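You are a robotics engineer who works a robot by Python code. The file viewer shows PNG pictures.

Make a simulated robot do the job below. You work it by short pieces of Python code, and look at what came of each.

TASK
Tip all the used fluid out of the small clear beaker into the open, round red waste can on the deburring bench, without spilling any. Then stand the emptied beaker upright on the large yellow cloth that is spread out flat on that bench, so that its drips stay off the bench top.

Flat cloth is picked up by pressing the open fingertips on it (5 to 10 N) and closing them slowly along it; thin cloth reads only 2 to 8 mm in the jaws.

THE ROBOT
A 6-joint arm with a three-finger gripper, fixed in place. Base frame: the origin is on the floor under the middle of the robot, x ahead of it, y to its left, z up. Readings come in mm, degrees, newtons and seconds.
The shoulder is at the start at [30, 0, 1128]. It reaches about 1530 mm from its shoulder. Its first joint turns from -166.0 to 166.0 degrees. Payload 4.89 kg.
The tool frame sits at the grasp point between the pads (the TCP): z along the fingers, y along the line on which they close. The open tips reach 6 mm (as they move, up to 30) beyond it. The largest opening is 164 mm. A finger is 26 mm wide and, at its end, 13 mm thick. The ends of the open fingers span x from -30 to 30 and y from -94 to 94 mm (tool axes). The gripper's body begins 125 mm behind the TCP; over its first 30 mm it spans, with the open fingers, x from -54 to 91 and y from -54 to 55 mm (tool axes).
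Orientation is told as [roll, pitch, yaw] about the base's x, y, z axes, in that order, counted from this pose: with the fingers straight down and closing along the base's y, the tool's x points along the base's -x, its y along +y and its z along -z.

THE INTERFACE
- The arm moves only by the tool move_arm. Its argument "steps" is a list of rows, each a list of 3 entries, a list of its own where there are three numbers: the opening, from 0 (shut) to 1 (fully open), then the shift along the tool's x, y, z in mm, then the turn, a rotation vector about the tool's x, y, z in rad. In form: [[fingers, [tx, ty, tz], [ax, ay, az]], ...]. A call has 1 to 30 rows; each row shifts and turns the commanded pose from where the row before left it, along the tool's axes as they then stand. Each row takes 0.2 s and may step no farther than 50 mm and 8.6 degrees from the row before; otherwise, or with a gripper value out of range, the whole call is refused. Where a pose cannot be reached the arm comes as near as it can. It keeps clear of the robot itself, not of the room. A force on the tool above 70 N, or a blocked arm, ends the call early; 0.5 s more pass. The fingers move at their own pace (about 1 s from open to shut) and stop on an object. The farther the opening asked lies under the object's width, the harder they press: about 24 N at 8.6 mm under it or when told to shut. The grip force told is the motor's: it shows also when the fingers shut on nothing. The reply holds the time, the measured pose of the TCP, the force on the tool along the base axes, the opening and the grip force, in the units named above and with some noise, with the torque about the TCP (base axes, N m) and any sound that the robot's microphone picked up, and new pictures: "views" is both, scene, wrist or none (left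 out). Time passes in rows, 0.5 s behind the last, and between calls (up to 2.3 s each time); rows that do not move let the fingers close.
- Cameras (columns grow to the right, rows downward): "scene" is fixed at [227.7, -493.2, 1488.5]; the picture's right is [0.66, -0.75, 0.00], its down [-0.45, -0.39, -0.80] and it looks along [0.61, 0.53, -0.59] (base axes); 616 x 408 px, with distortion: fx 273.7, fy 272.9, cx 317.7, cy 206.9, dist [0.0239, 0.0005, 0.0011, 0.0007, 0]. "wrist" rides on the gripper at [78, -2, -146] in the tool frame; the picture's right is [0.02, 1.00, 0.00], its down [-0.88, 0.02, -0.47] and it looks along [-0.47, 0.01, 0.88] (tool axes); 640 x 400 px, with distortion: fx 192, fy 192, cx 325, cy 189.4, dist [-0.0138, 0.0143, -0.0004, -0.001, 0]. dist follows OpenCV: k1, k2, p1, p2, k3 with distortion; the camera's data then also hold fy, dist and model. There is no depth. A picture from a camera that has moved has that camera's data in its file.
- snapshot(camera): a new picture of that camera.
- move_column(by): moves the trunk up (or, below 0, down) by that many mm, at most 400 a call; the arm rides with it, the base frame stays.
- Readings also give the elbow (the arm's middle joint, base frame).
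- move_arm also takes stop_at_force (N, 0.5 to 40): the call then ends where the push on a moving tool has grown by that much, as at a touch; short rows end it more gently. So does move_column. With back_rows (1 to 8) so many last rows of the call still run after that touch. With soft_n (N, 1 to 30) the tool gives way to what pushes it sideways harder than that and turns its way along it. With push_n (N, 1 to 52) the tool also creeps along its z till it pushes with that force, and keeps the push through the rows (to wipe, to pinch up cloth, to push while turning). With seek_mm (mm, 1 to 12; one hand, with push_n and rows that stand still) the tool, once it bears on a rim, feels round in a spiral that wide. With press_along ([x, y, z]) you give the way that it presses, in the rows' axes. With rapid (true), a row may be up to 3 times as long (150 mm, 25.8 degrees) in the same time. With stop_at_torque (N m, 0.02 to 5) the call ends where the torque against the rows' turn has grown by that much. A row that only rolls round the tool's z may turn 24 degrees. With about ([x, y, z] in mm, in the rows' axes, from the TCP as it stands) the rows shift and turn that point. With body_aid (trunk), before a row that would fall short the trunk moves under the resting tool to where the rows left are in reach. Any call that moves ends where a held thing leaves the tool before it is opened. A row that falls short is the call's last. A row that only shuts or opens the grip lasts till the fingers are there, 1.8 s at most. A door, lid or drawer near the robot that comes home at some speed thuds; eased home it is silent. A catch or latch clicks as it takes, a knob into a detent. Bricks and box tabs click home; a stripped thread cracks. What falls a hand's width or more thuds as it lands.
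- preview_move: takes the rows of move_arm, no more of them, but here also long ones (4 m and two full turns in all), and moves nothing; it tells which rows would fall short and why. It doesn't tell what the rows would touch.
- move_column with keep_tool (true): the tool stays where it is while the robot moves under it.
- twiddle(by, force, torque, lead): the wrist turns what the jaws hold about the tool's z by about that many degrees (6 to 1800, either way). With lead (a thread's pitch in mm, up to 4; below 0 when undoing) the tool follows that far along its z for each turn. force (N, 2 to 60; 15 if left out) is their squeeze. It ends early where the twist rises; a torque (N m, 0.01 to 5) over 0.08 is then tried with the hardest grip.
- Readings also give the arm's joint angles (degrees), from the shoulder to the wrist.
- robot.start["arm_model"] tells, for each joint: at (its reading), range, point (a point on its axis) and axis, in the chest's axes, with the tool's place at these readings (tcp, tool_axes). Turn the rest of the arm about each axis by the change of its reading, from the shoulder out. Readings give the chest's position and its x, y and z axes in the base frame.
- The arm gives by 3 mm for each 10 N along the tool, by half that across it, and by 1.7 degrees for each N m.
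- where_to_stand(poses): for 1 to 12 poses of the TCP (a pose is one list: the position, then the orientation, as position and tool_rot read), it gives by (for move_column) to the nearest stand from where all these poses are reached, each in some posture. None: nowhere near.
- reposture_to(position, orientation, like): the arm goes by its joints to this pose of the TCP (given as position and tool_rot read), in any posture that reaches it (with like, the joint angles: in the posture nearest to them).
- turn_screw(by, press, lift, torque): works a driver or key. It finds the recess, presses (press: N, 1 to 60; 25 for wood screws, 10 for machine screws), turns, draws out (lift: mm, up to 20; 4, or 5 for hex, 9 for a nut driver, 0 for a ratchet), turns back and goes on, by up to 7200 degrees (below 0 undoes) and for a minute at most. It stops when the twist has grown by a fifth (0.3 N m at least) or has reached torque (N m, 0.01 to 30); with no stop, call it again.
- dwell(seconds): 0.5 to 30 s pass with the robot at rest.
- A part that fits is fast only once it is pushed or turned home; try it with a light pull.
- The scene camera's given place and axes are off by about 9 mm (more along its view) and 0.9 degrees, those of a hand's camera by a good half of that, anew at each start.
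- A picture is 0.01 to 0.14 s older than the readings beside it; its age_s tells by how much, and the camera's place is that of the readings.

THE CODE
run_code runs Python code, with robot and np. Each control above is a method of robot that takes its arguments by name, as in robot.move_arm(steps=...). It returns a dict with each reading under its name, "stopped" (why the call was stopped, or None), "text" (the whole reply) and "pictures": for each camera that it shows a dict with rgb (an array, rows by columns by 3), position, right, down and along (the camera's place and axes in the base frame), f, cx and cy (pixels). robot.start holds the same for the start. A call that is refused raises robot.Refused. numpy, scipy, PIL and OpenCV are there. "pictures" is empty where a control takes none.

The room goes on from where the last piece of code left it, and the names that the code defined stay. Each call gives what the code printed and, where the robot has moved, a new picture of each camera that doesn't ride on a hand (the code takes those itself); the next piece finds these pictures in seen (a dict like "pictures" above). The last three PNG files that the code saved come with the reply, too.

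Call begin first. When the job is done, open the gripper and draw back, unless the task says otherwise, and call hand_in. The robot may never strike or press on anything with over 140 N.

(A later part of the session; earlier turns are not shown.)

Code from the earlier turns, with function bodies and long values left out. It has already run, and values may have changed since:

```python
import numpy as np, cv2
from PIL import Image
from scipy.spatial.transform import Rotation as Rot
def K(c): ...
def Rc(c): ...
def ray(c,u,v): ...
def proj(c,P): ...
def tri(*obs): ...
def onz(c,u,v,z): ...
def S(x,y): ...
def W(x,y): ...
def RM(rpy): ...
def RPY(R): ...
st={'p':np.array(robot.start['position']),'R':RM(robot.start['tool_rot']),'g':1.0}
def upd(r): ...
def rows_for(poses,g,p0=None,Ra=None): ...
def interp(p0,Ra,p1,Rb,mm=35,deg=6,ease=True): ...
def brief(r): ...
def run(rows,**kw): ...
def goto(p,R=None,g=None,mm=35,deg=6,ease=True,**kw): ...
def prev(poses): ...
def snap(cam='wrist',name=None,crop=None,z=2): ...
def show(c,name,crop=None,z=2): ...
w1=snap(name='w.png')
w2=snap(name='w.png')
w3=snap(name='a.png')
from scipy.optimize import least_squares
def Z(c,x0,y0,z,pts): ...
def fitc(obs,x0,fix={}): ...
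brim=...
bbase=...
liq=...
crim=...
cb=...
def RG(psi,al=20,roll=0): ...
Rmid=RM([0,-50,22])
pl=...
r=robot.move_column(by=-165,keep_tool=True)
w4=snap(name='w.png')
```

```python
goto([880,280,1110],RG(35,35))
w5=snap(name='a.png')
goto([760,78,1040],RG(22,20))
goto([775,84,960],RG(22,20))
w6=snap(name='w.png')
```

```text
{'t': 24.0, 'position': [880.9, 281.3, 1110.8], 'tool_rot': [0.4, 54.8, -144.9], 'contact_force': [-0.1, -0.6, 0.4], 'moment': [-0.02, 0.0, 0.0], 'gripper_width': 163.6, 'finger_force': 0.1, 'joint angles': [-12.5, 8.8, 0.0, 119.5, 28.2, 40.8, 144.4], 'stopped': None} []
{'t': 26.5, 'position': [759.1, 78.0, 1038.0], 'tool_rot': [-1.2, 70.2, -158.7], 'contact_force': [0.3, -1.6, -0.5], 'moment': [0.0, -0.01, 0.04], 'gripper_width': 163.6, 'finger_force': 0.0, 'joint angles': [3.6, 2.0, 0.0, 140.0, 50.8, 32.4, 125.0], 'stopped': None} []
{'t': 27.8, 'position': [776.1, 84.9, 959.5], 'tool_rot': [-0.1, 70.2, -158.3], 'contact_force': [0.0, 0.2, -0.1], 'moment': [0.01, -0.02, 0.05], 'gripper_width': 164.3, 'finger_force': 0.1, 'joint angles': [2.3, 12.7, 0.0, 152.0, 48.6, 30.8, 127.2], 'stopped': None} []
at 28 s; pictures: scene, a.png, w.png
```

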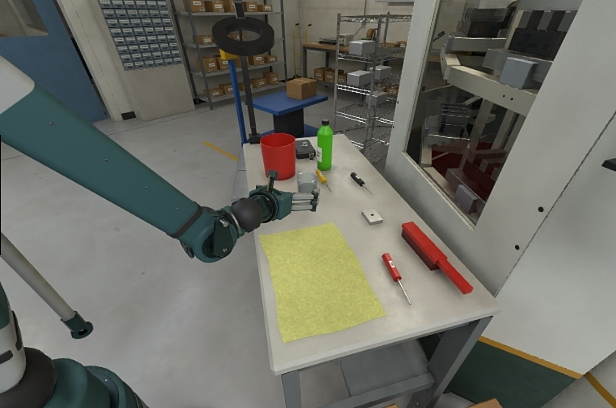

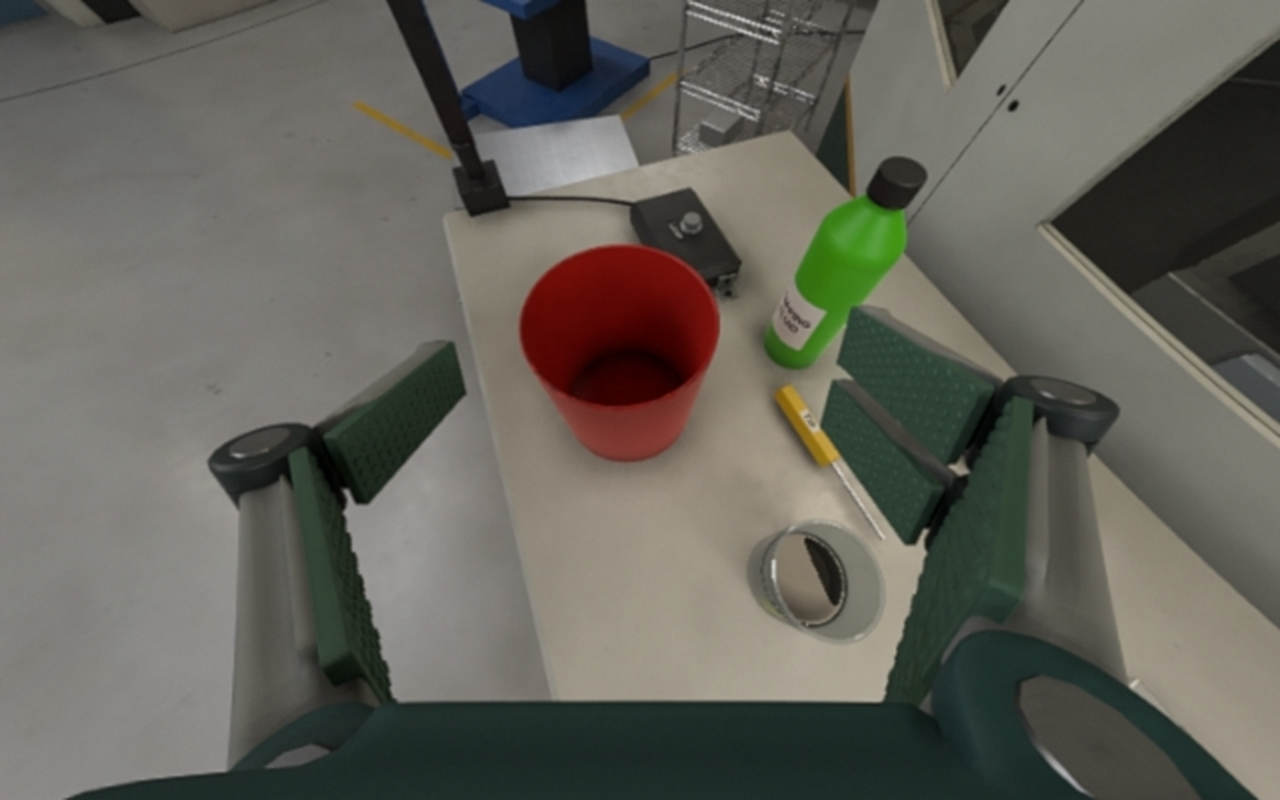

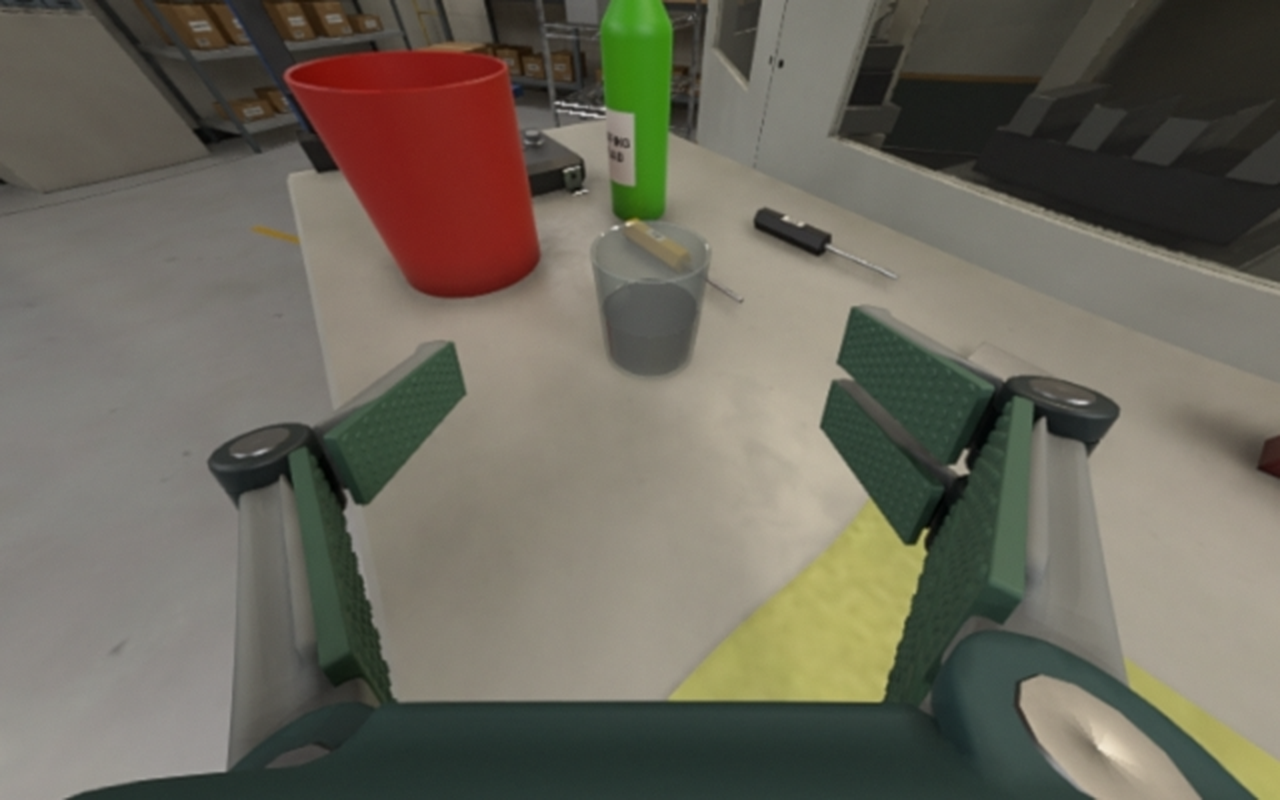

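```python
def H(c,pts): return [(c,x/2-.25,y/2-.25) for x,y in pts]
crim2=H(w5,[(520,326),(545,275),(620,245),(690,268),(720,320),(698,372),(660,398),(620,406),(570,396),(535,370)])+H(w6,[(284,76),(330,56),(420,50),(490,55),(508,68),(470,86),(400,92),(320,90)])+H(w4,[(388,122),(415,83),(475,66),(525,77),(545,108),(515,151),(460,168),(410,158)])
print('can',fitc(crim2,[941,351,1022,72]),fitc(crim2+crim,[941,351,1022,72]))
brim2=H(w6,[(591,252),(610,229),(650,222),(690,228),(711,252),(695,273),(650,282),(605,273)])+H(w5,[(762,570),(780,535),(820,520),(865,545),(885,595),(872,628),(840,642),(800,630),(772,603)])+H(w4,[(620,278),(632,254),(656,246),(682,254),(693,278),(682,299),(656,308),(630,299)])
print('beak',fitc(brim2,[887,129,953,38]),fitc(brim2+brim,[887,129,953,38]))
bb2=H(w6,[(607,352),(622,370),(650,378),(678,370),(693,352)])+H(w5,[(748,575),(753,550),(755,600)])+H(w4,[(628,328),(640,341),(656,345),(673,340),(684,326)])
print('base',fitc(bb2+bbase,[887,129,870,35]))
cb2=H(w6,[(410,282),(435,295),(465,298),(510,286),(539,262)])+H(w5,[(580,443),(600,457),(628,462),(660,454),(682,432)])+H(w4,[(475,260),(510,274),(545,265),(567,235)])
print('canbase',fitc(cb2+cb,[940,350,868,66]))
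print('tip',tri((w2,240,214),(w3,150.5,120),*H(w6,[(897,277)]),*H(w4,[(841,258)])))
print('ytip',tri(*H(w2,[(592,383)]),*H(w5,[(884,539)]),*H(w6,[(743,301)]),*H(w4,[(720,281)])))
print('cloth',tri((w2,241.5,120),*H(w4,[(783,419)]),W(497,425)),tri(*H(w4,[(588,569)]),W(556,320)))
def circ(c,r,n=48):
    a=np.linspace(0,2*np.pi,n);return np.array(c)+r*np.c_[np.cos(a),np.sin(a),0*a]
def over(c,curves,name,crop=None,z=3):
    crop=crop or (0,0,c['rgb'].shape[1],c['rgb'].shape[0])
    im=Image.fromarray(c['rgb']).crop(crop);im=np.array(im.resize((im.width*z,im.height*z),Image.LANCZOS))
    for P in curves:
        for u,v in proj(c,P): cv2.circle(im,(int((u-crop[0]+.5)*z),int((v-crop[1]+.5)*z)),1,(0,255,255),-1)
    Image.fromarray(im).save(name)
```

```text
can (array([ 946.4,  357.4, 1020.7,   75. ]), 1.97) (array([ 944.7,  354.5, 1021.1,   73.8]), 2.48)
beak (array([889.7, 132.9, 952.6,  39.5]), 1.95) (array([888.6, 130.5, 953.3,  38.5]), 2.12)
base (array([886.7, 129.3, 870.6,  35.6]), 1.67)
canbase (array([941.9, 351.2, 862.7,  66.2]), 1.61)
tip (array([1063.6,  -57.6,  878.5]), [1.2, 0.5, 0.5, 2.0])
ytip (array([969.2,  73.6, 875.5]), [1.6, 1.6, 1.3, 3.0])
cloth (array([830.5, -50.1, 862.6]), [0.8, 2.2, 1.6]) (array([611.4,  85.4, 865.1]), [0.4, 0.4])
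at 28 s; pictures: none, as the robot has not moved
```

```python
pts={'tip':[(w2,240,214),(w3,150.5,120),(w1,206,79.5)]+H(w6,[(897,277)])+H(w4,[(841,258)]),
'ytip':H(w2,[(592,383)])+H(w5,[(884,539)])+H(w6,[(743,301)])+H(w4,[(720,281)]),
'c2':[(w2,241.5,120),W(497,425)]+H(w4,[(783,419)]),'c1':H(w4,[(588,569)])+[W(556,320)],
'hole':[W(462,476),(w2,199.5,169),(w3,30,19.5),(w1,154,42)]}
def adj(c,x):
    R=Rc(c);d=dict(c);d['position']=c['position']+R.T@x[:3];Q=Rot.from_rotvec(np.radians(x[3:6])).as_matrix()@R
    d['right'],d['down'],d['along']=Q;return d
def res(x):
    out=list(x[:3]/3.)+list(x[3:6]/.35)
    bx,by,bz,br,b0,br0,cx,cy,cz,cr,cr0=x[6:17]
    for obs,cen,r in [(brim+brim2,(bx,by,bz),br),(bbase+bb2,(bx,by,b0+1),br0),(crim+crim2,(cx,cy,cz),cr),(cb+cb2,(cx,cy,b0+1),cr0)]:
        C=circ(cen,r,400);cache={}
        for c,u,v in obs:
            if id(c) not in cache: cache[id(c)]=proj(adj(c,x),C)
            q=cache[id(c)];i=min(np.argmin(np.linalg.norm(q-[u,v],axis=1)),398);t=q[i+1]-q[i];t/=np.linalg.norm(t)
            out.append((t[0]*(v-q[i,1])-t[1]*(u-q[i,0]))/1.0)
    for i,(k,obs) in enumerate(pts.items()):
        P=x[17+3*i:20+3*i]
        for c,u,v in obs: out+=list((proj(adj(c,x),P)[0]-[u,v])/.7)
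    return np.array(out)
x0=np.r_[np.zeros(6),888,130,953,38,868,35,944,354,1021,74,66,np.concatenate([tri(*o)[0] for o in pts.values()])]
sol=least_squares(res,x0,diff_step=None,x_scale=1.0);X=sol.x
print(X[:6].round(2).tolist(),X[6:17],X[17:].reshape(-1,3),np.std(sol.fun))
cv=[circ(X[6:9],X[9]),circ([X[6],X[7],X[10]],X[11]),circ(X[12:15],X[15]),circ([X[12],X[13],X[10]],X[16])]
over(adj(w6,X),cv,'a.png',(130,10,400,210),4)
over(adj(w5,X),cv,'b.png',(240,110,460,330),4)
```

```text
[2.07, 1.12, 0.51, -0.03, 0.15, -0.35] [ 889.7  130.9  951.6   38.9  862.1   35.6  946.2  354.9 1021.1   73.7
   69.7] [[1068.1  -60.4  873.1]
 [ 969.    72.2  874.1]
 [ 830.7  -50.1  860.5]
 [ 611.3   85.7  863.9]
 [ 947.7 -139.7  876.4]] 0.7571092214425069
at 28 s; pictures: a.png, b.png
```

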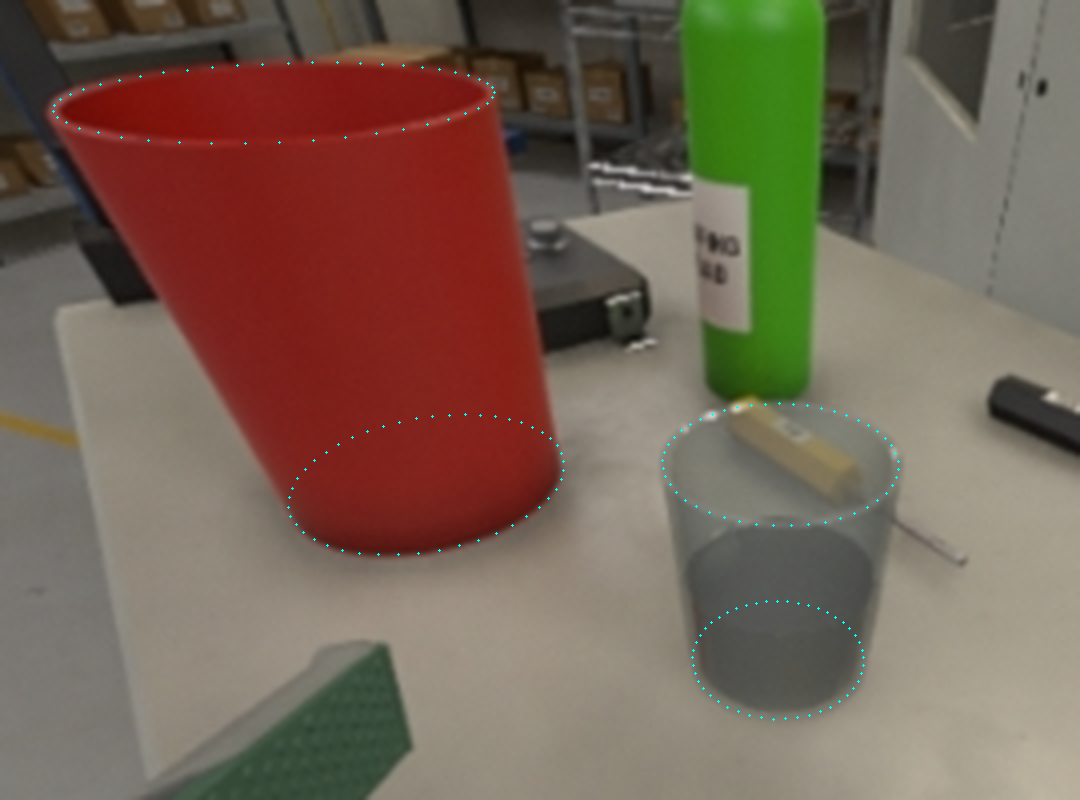

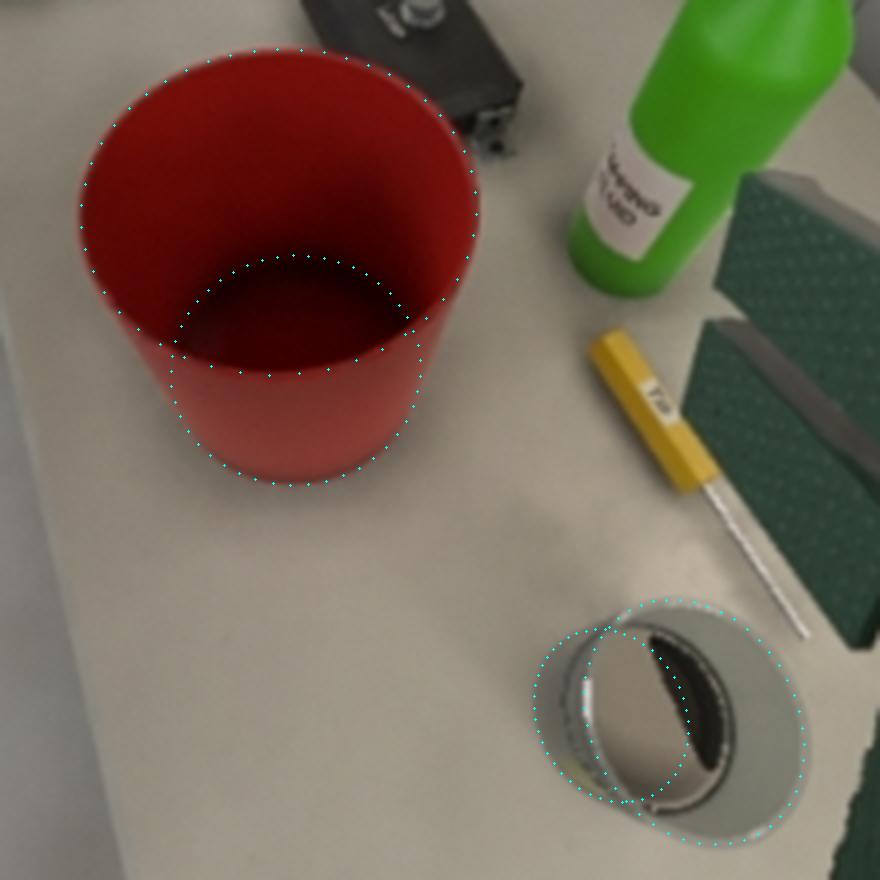

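```python
B=np.array([889.7,130.9,911.]);CAN=np.array([946.2,354.9,1021.])
fw=np.array([np.cos(np.radians(22)),np.sin(np.radians(22)),0])
goto(B-fw*85+[0,0,8],RG(22,20),mm=20)
goto(B,RG(22,20),mm=20,ease=False,stop_at_force=6)
w7=snap(name='w.png')
over(adj(w7,X),cv,'a.png',(200,90,450,320),4)
```

```text
{'t': 29.1, 'position': [811.6, 97.8, 918.8], 'tool_rot': [0.7, 69.9, -157.2], 'contact_force': [0.5, -0.4, 0.2], 'moment': [0.02, -0.02, -0.01], 'gripper_width': 163.5, 'finger_force': 0.0, 'joint angles': [0.7, 20.1, 0.0, 156.4, 46.5, 30.0, 129.2], 'stopped': None} []
{'t': 33.0, 'position': [890.1, 131.0, 910.3], 'tool_rot': [0.8, 69.6, -157.1], 'contact_force': [0.3, 0.4, -0.6], 'moment': [-0.01, -0.05, -0.04], 'gripper_width': 164.1, 'finger_force': 0.0, 'joint angles': [-2.6, 25.3, 0.0, 153.0, 42.0, 27.8, 134.3], 'stopped': None} []
at 33 s; pictures: scene, w.png, a.png
```

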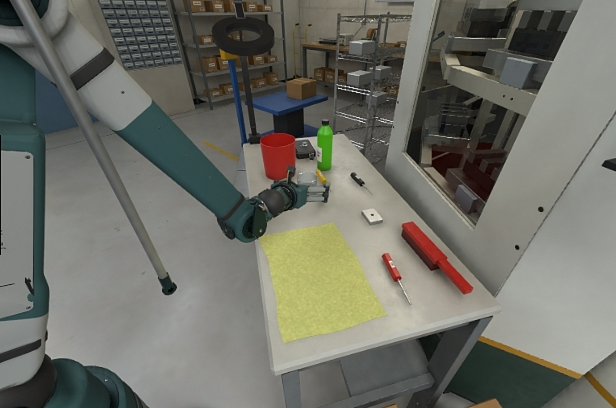

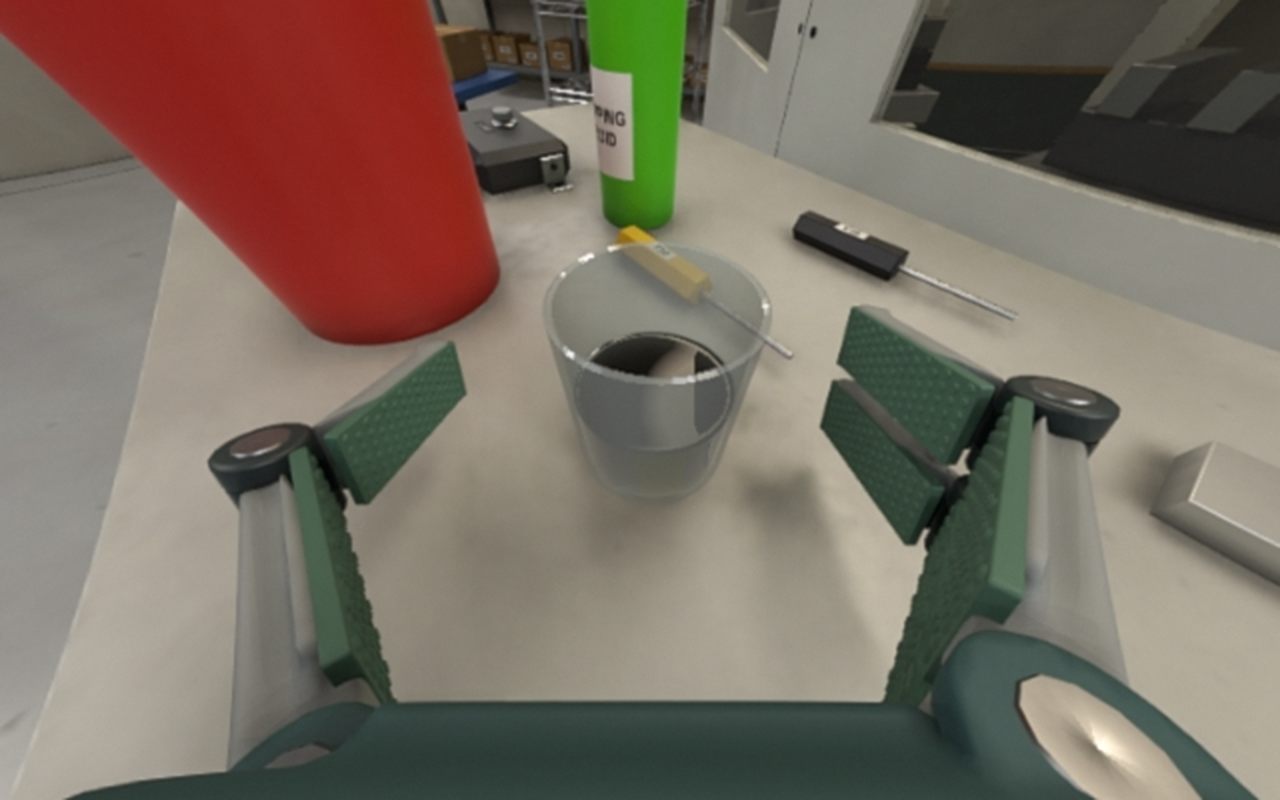

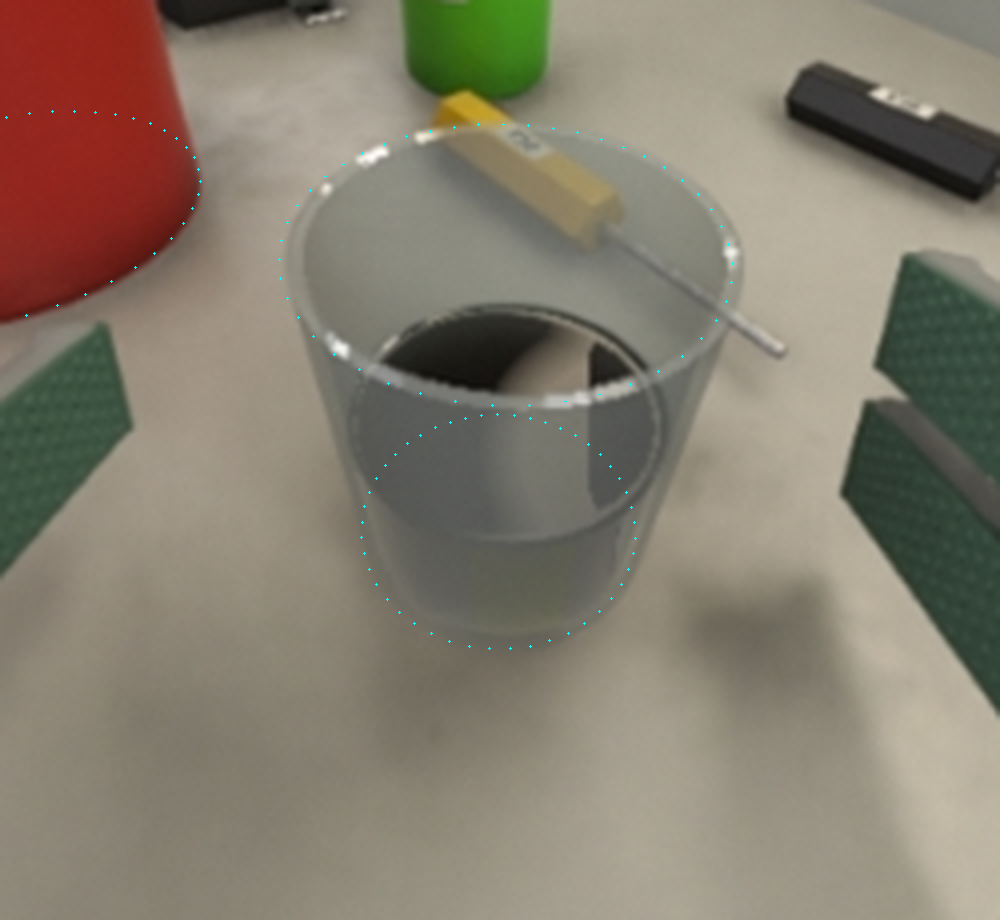

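```python
f0=robot.dwell(seconds=1.5);print(f0['contact_force'],f0['moment'])
def grip(gs,hold=3,**kw):
    st['g']=gs[-1]
    return run([[float(g),[0,0,0],[0,0,0]] for g in list(gs)+[gs[-1]]*hold],**kw)
run([[1.0,[0,1.2,0],[0,0,0]]])
grip(np.linspace(.9,.54,5))
w8=snap(name='w.png')
```

```text
[-0.6, -0.1, -0.9] [0.01, -0.01, 0.03]
{'t': 34.9, 'position': [890.2, 131.2, 910.8], 'tool_rot': [0.6, 69.7, -157.3], 'contact_force': [0.1, 0.5, -0.4], 'moment': [0.01, 0.01, 0.04], 'gripper_width': 163.7, 'finger_force': 0.1, 'joint angles': [-2.5, 25.3, 0.0, 153.0, 42.1, 27.9, 134.1], 'stopped': None} []
{'t': 37.9, 'position': [890.3, 131.3, 910.8], 'tool_rot': [-0.8, 69.5, -158.7], 'contact_force': [0.4, 0.2, 0.1], 'moment': [0.0, 0.02, 0.0], 'gripper_width': 89.0, 'finger_force': 0.0, 'joint angles': [-2.5, 25.3, 0.0, 152.9, 42.2, 28.1, 134.4], 'stopped': None} []
at 38 s; pictures: scene, w.png
```

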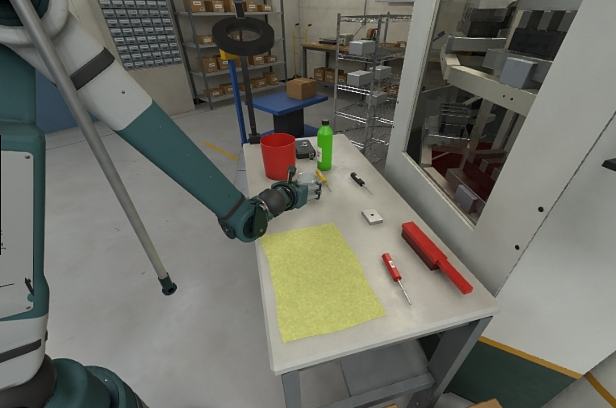

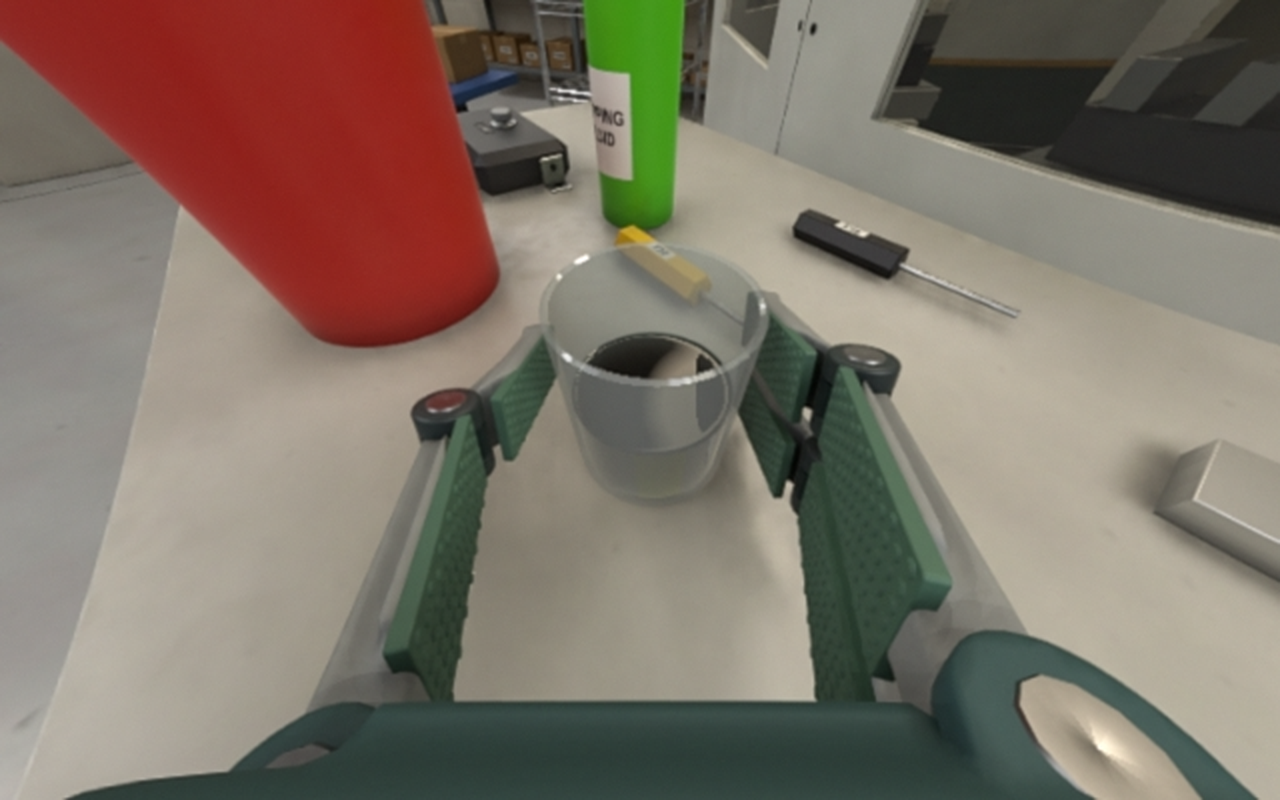

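```python
grip([.515,.49,.465,.44,.415],hold=4)
w9=snap(name='w.png')
```

```text
{'t': 41.1, 'position': [890.3, 131.2, 910.9], 'tool_rot': [-0.8, 69.5, -158.7], 'contact_force': [0.5, 0.4, -0.2], 'moment': [0.01, -0.01, 0.04], 'gripper_width': 76.0, 'finger_force': 23.0, 'joint angles': [-2.5, 25.3, 0.0, 152.9, 42.2, 28.1, 134.5], 'stopped': None} []
at 41 s; pictures: scene, w.png
```

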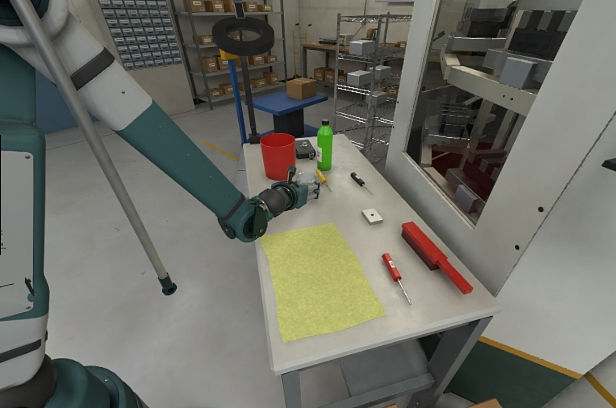

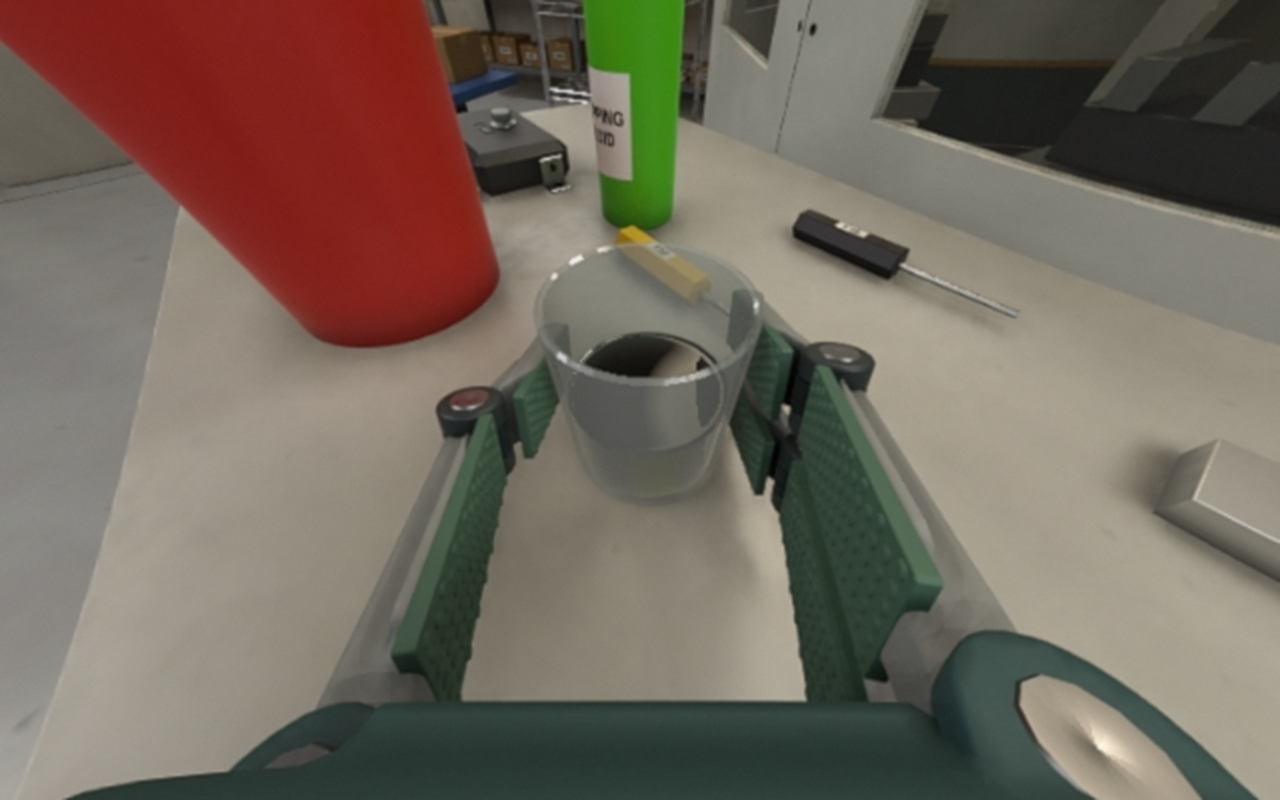

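```python
f0=robot.dwell(seconds=2);print('before',f0['contact_force'],f0['moment']);upd(f0)
pg=st['p'].copy();Rg=st['R'].copy()
goto(pg+[0,0,30],RG(22,20),mm=6)
f1=robot.dwell(seconds=3);print('after',f1['contact_force'],f1['moment'],f1['gripper_width'])
w10=snap(name='w.png')
```

```text
before [-1.1, 0.1, 0.5] [0.02, 0.02, 0.0]
{'t': 45.1, 'position': [888.2, 129.8, 942.3], 'tool_rot': [0.9, 70.3, -157.0], 'contact_force': [-0.4, -0.2, 0.7], 'moment': [0.01, -0.02, 0.04], 'gripper_width': 76.8, 'finger_force': 20.4, 'joint angles': [-2.4, 22.2, 0.0, 149.8, 43.3, 27.5, 132.9], 'stopped': None} []
after [-0.4, -0.3, -0.1] [-0.07, 0.05, -0.01] 76.8
at 48 s; pictures: scene, w.png
```

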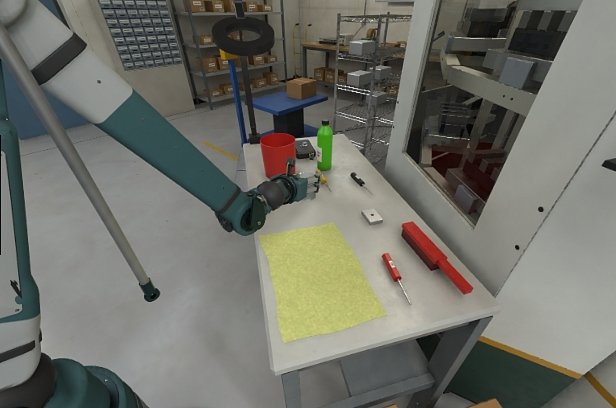

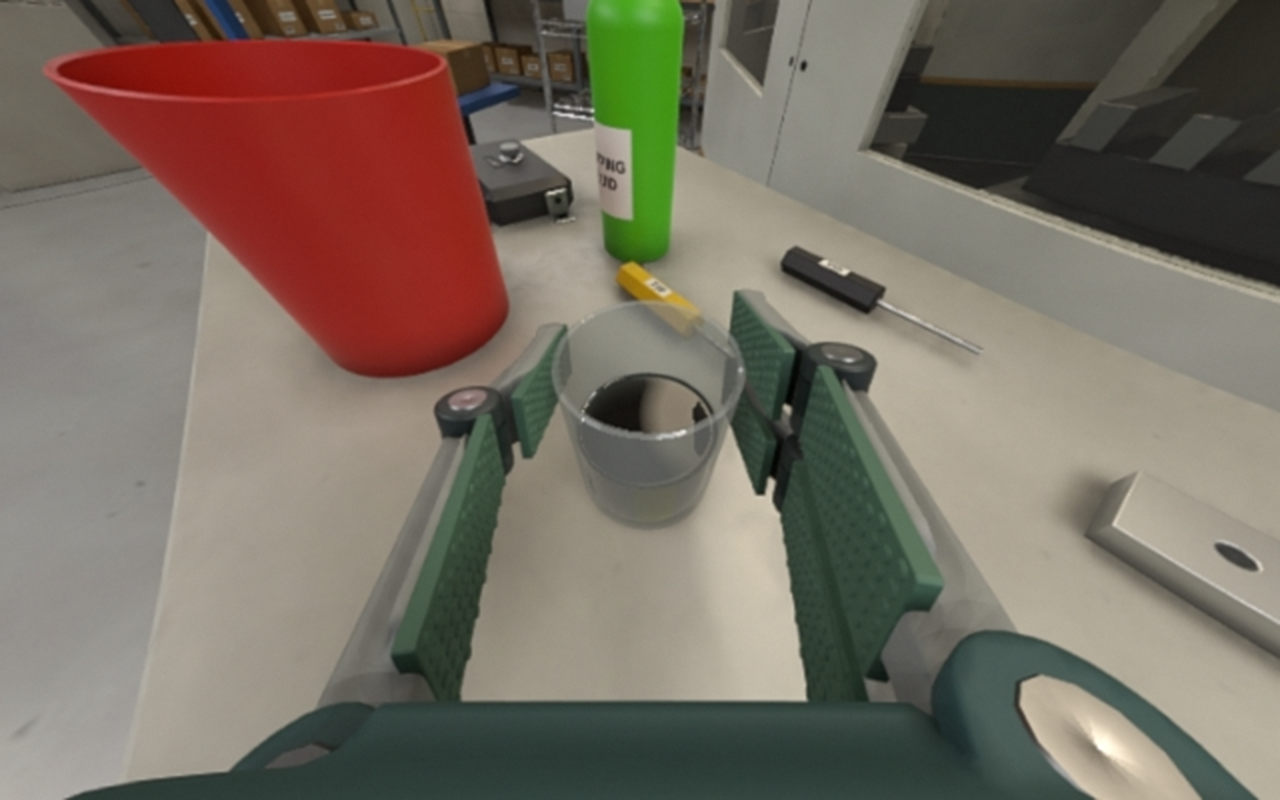

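```python
print(f1['text'])
over(adj(w10,X),cv,'a.png',(200,110,450,320),4)
over(adj(w9,X),cv,'b.png',(200,110,450,320),4)
s2=snap('scene','c.png',(250,130,360,240),8)
```

```text
t: 48.1
position: [888.2, 129.8, 942.3]
tool_rot: [0.9, 70.4, -157.0]
contact_force: [-0.4, -0.3, -0.1]
mean force: [-0.05, -0.03, 1.16]
moment: [-0.07, 0.05, -0.01]
gripper_width: 76.8
finger_force: 20.9
joint angles: [-2.4, 22.2, 0.0, 149.8, 43.3, 27.5, 132.9]
elbow: [256.9, 10.0, 1516.4]
trunk travel left (down, up): [-10.0, 380.0]
chest position: [-0.9, 0.4, 965.5]
chest axes: [[1.0, 0.0, 0.0], [0.0, 1.0, 0.0], [0.0, 0.0, 1.0]]
at 48 s; pictures: a.png, b.png, c.png
```

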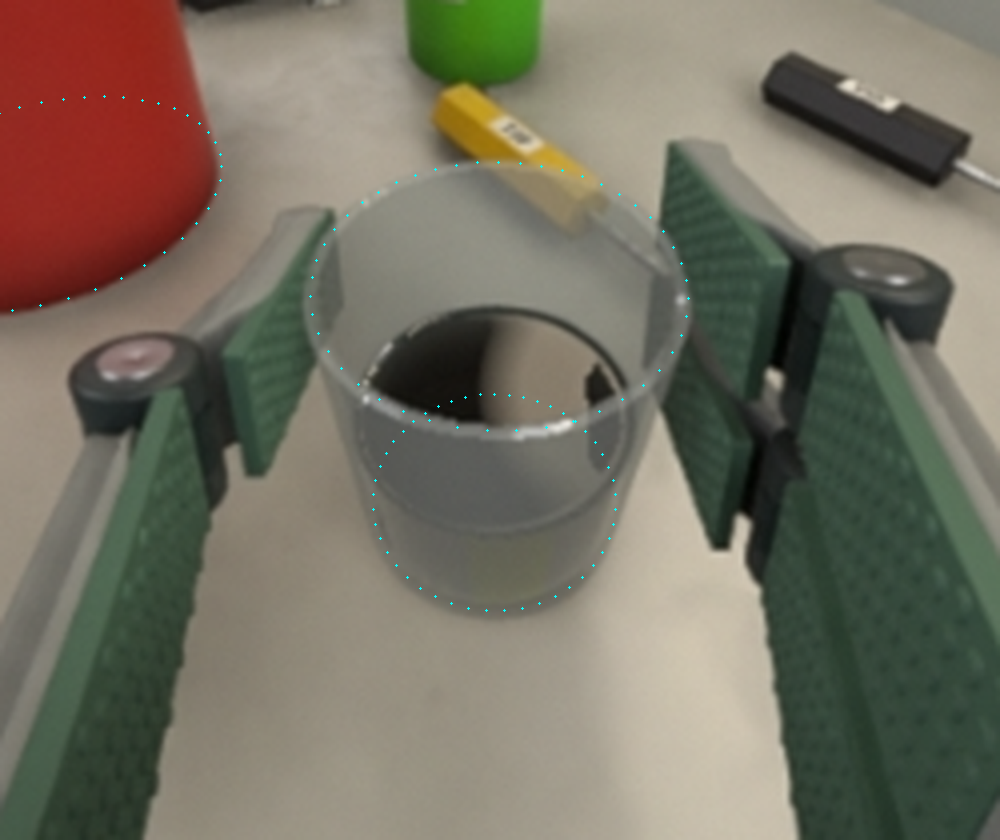

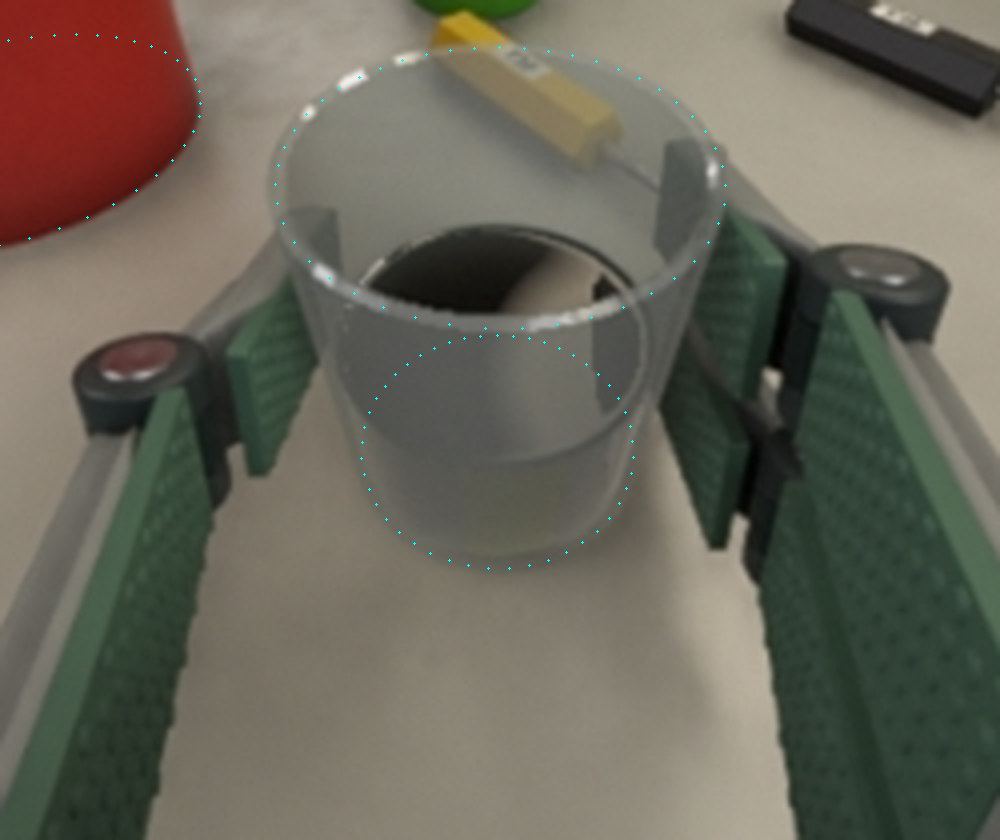

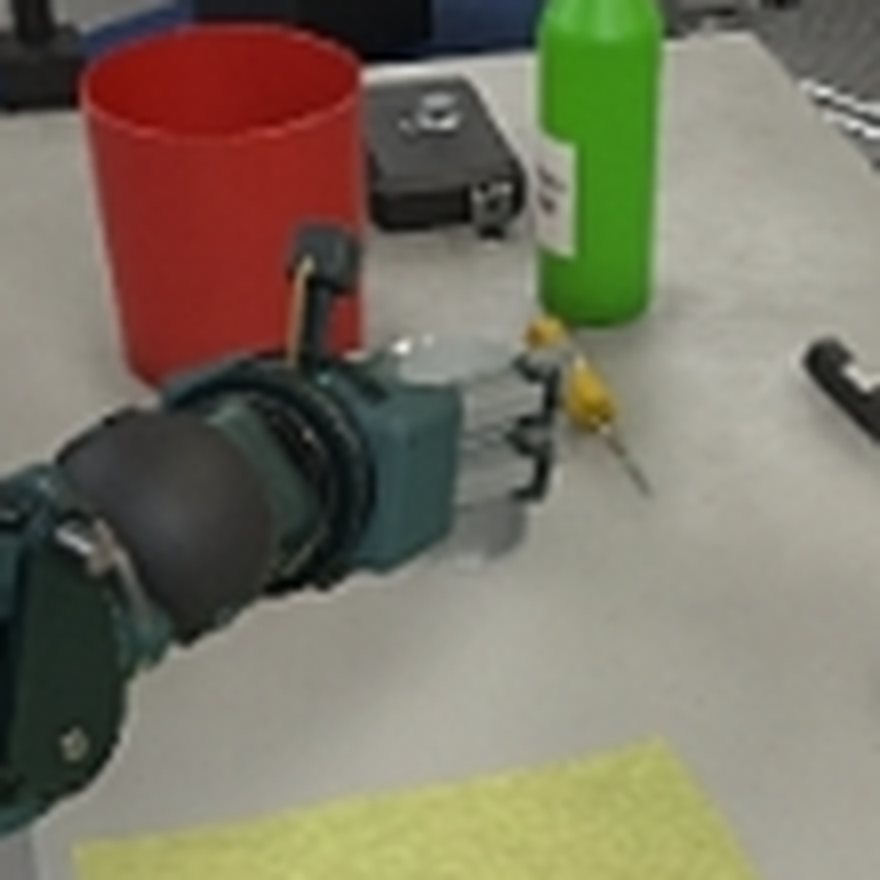

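```python
print(f0['text'])
print(robot.dwell(seconds=3)['mean force'])
grip([.45,.49,.53,.57],hold=3)
r=robot.dwell(seconds=3);print(r['mean force'],r['gripper_width']);upd(r)
w11=snap()
over(adj(w11,X),cv,'a.png',(200,110,450,320),4)
```

```text
t: 43.1
position: [890.3, 131.2, 910.9]
tool_rot: [-0.8, 69.5, -158.7]
contact_force: [-1.1, 0.1, 0.5]
mean force: [-0.26, -0.08, 0.16]
moment: [0.02, 0.02, 0.0]
gripper_width: 76.0
finger_force: 23.6
joint angles: [-2.5, 25.3, 0.0, 152.9, 42.2, 28.1, 134.5]
elbow: [283.9, 9.8, 1500.9]
trunk travel left (down, up): [-10.0, 380.0]
chest position: [-0.9, 0.4, 965.5]
chest axes: [[1.0, 0.0, 0.0], [0.0, 1.0, 0.0], [0.0, 0.0, 1.0]]
[0.13, 0.06, 1.22]
{'t': 52.6, 'position': [888.3, 129.8, 942.4], 'tool_rot': [1.0, 70.4, -157.6], 'contact_force': [-0.7, 0.1, -0.6], 'moment': [0.04, -0.03, 0.0], 'gripper_width': 93.5, 'finger_force': 0.0, 'joint angles': [-2.6, 22.2, 0.0, 149.8, 42.5, 27.1, 133.9], 'stopped': None} []
[-0.02, 0.23, -0.09] 93.5
at 56 s; pictures: scene, a.png
```

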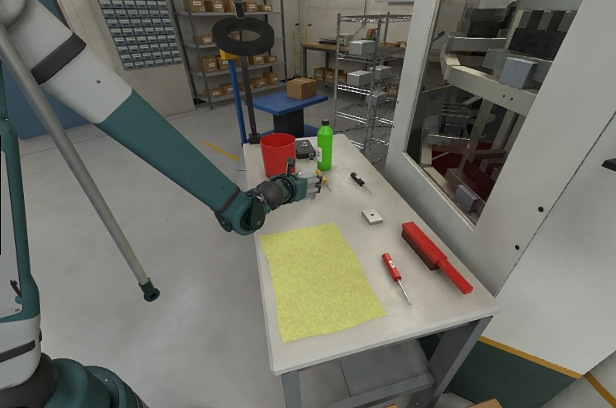

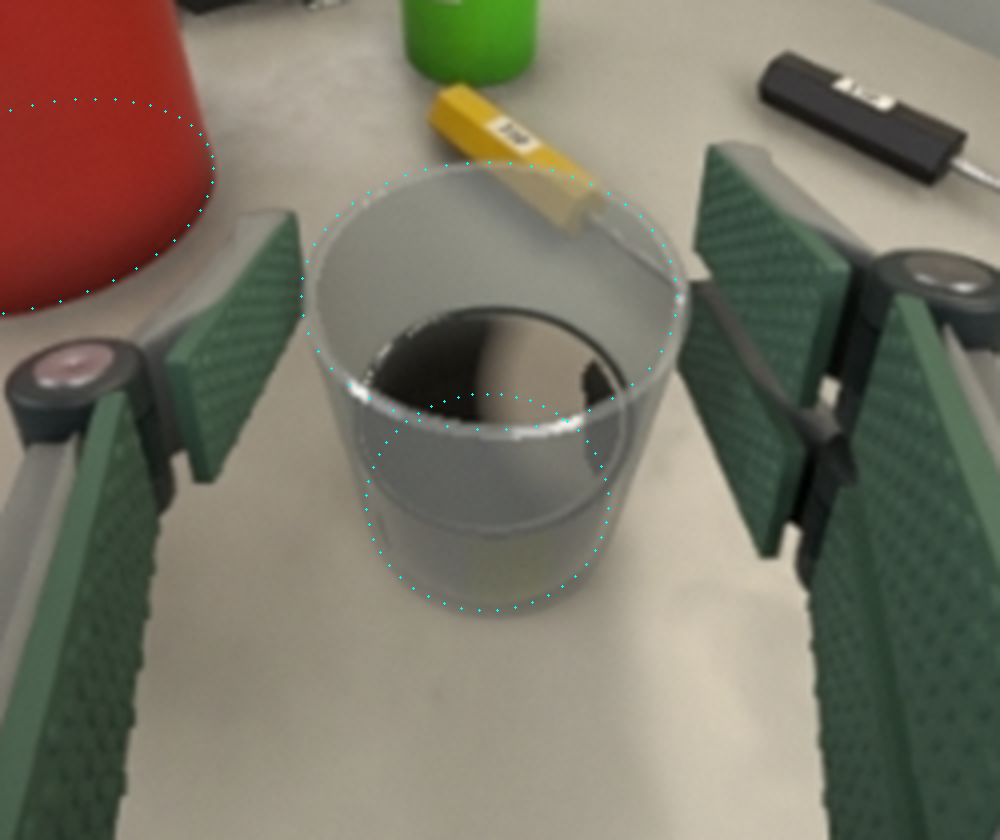

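```python
goto(B+fw*3+[0,0,-1],RG(22,20),mm=10,ease=False,stop_at_force=5)
print('open',robot.dwell(seconds=2)['mean force'])
grip([.54,.515,.49,.465,.44,.41,.38,.35],hold=4)
r=robot.dwell(seconds=2);upd(r);print('shut',r['mean force'],r['gripper_width'],r['finger_force'])
wa=snap(name='a.png',crop=(200,110,450,320),z=4)
pg=st['p'].copy();Rg=st['R'].copy()
for i in range(2):
    goto(st['p']+[0,0,4],st['R'],mm=2)
    r=robot.dwell(seconds=2);upd(r);print('lift',r['position'],r['mean force'],r['gripper_width'],r['finger_force'])
wb=snap(name='b.png',crop=(200,110,450,320),z=4)
```

```text
{'t': 57.4, 'position': [892.3, 131.9, 908.7], 'tool_rot': [0.0, 70.1, -157.8], 'contact_force': [0.0, 0.3, -0.8], 'moment': [-0.02, 0.0, 0.02], 'gripper_width': 93.5, 'finger_force': 0.0, 'joint angles': [-2.6, 25.8, 0.0, 153.3, 42.9, 27.7, 133.6], 'stopped': None} []
open [0.09, 0.03, -0.09]
{'t': 62.4, 'position': [892.6, 132.2, 909.1], 'tool_rot': [0.1, 70.0, -157.7], 'contact_force': [-0.1, 0.1, 0.2], 'moment': [0.02, 0.03, 0.0], 'gripper_width': 75.4, 'finger_force': 23.7, 'joint angles': [-2.6, 25.8, 0.0, 153.2, 42.7, 27.7, 133.8], 'stopped': None} []
shut [-0.05, -0.05, 0.18] 75.4 23.3
{'t': 65.3, 'position': [892.6, 133.2, 913.2], 'tool_rot': [0.1, 69.9, -157.7], 'contact_force': [-0.9, -0.3, -1.4], 'moment': [-0.05, 0.05, 0.0], 'gripper_width': 75.4, 'finger_force': 23.3, 'joint angles': [-2.6, 25.4, 0.0, 152.7, 42.5, 27.7, 134.0], 'stopped': None} []
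lift [892.7, 133.3, 913.1] [0.01, -0.16, -1.94] 75.4 23.0
{'t': 68.4, 'position': [894.8, 132.8, 915.5], 'tool_rot': [0.1, 70.0, -157.7], 'contact_force': [-0.2, -0.7, -2.3], 'moment': [0.02, 0.04, 0.03], 'gripper_width': 75.4, 'finger_force': 22.8, 'joint angles': [-2.6, 25.0, 0.0, 152.2, 42.7, 27.8, 133.8], 'stopped': None} []
lift [894.8, 132.9, 915.5] [-0.11, 0.08, -1.97] 75.4 23.3
at 70 s; pictures: scene, a.png, b.png
```

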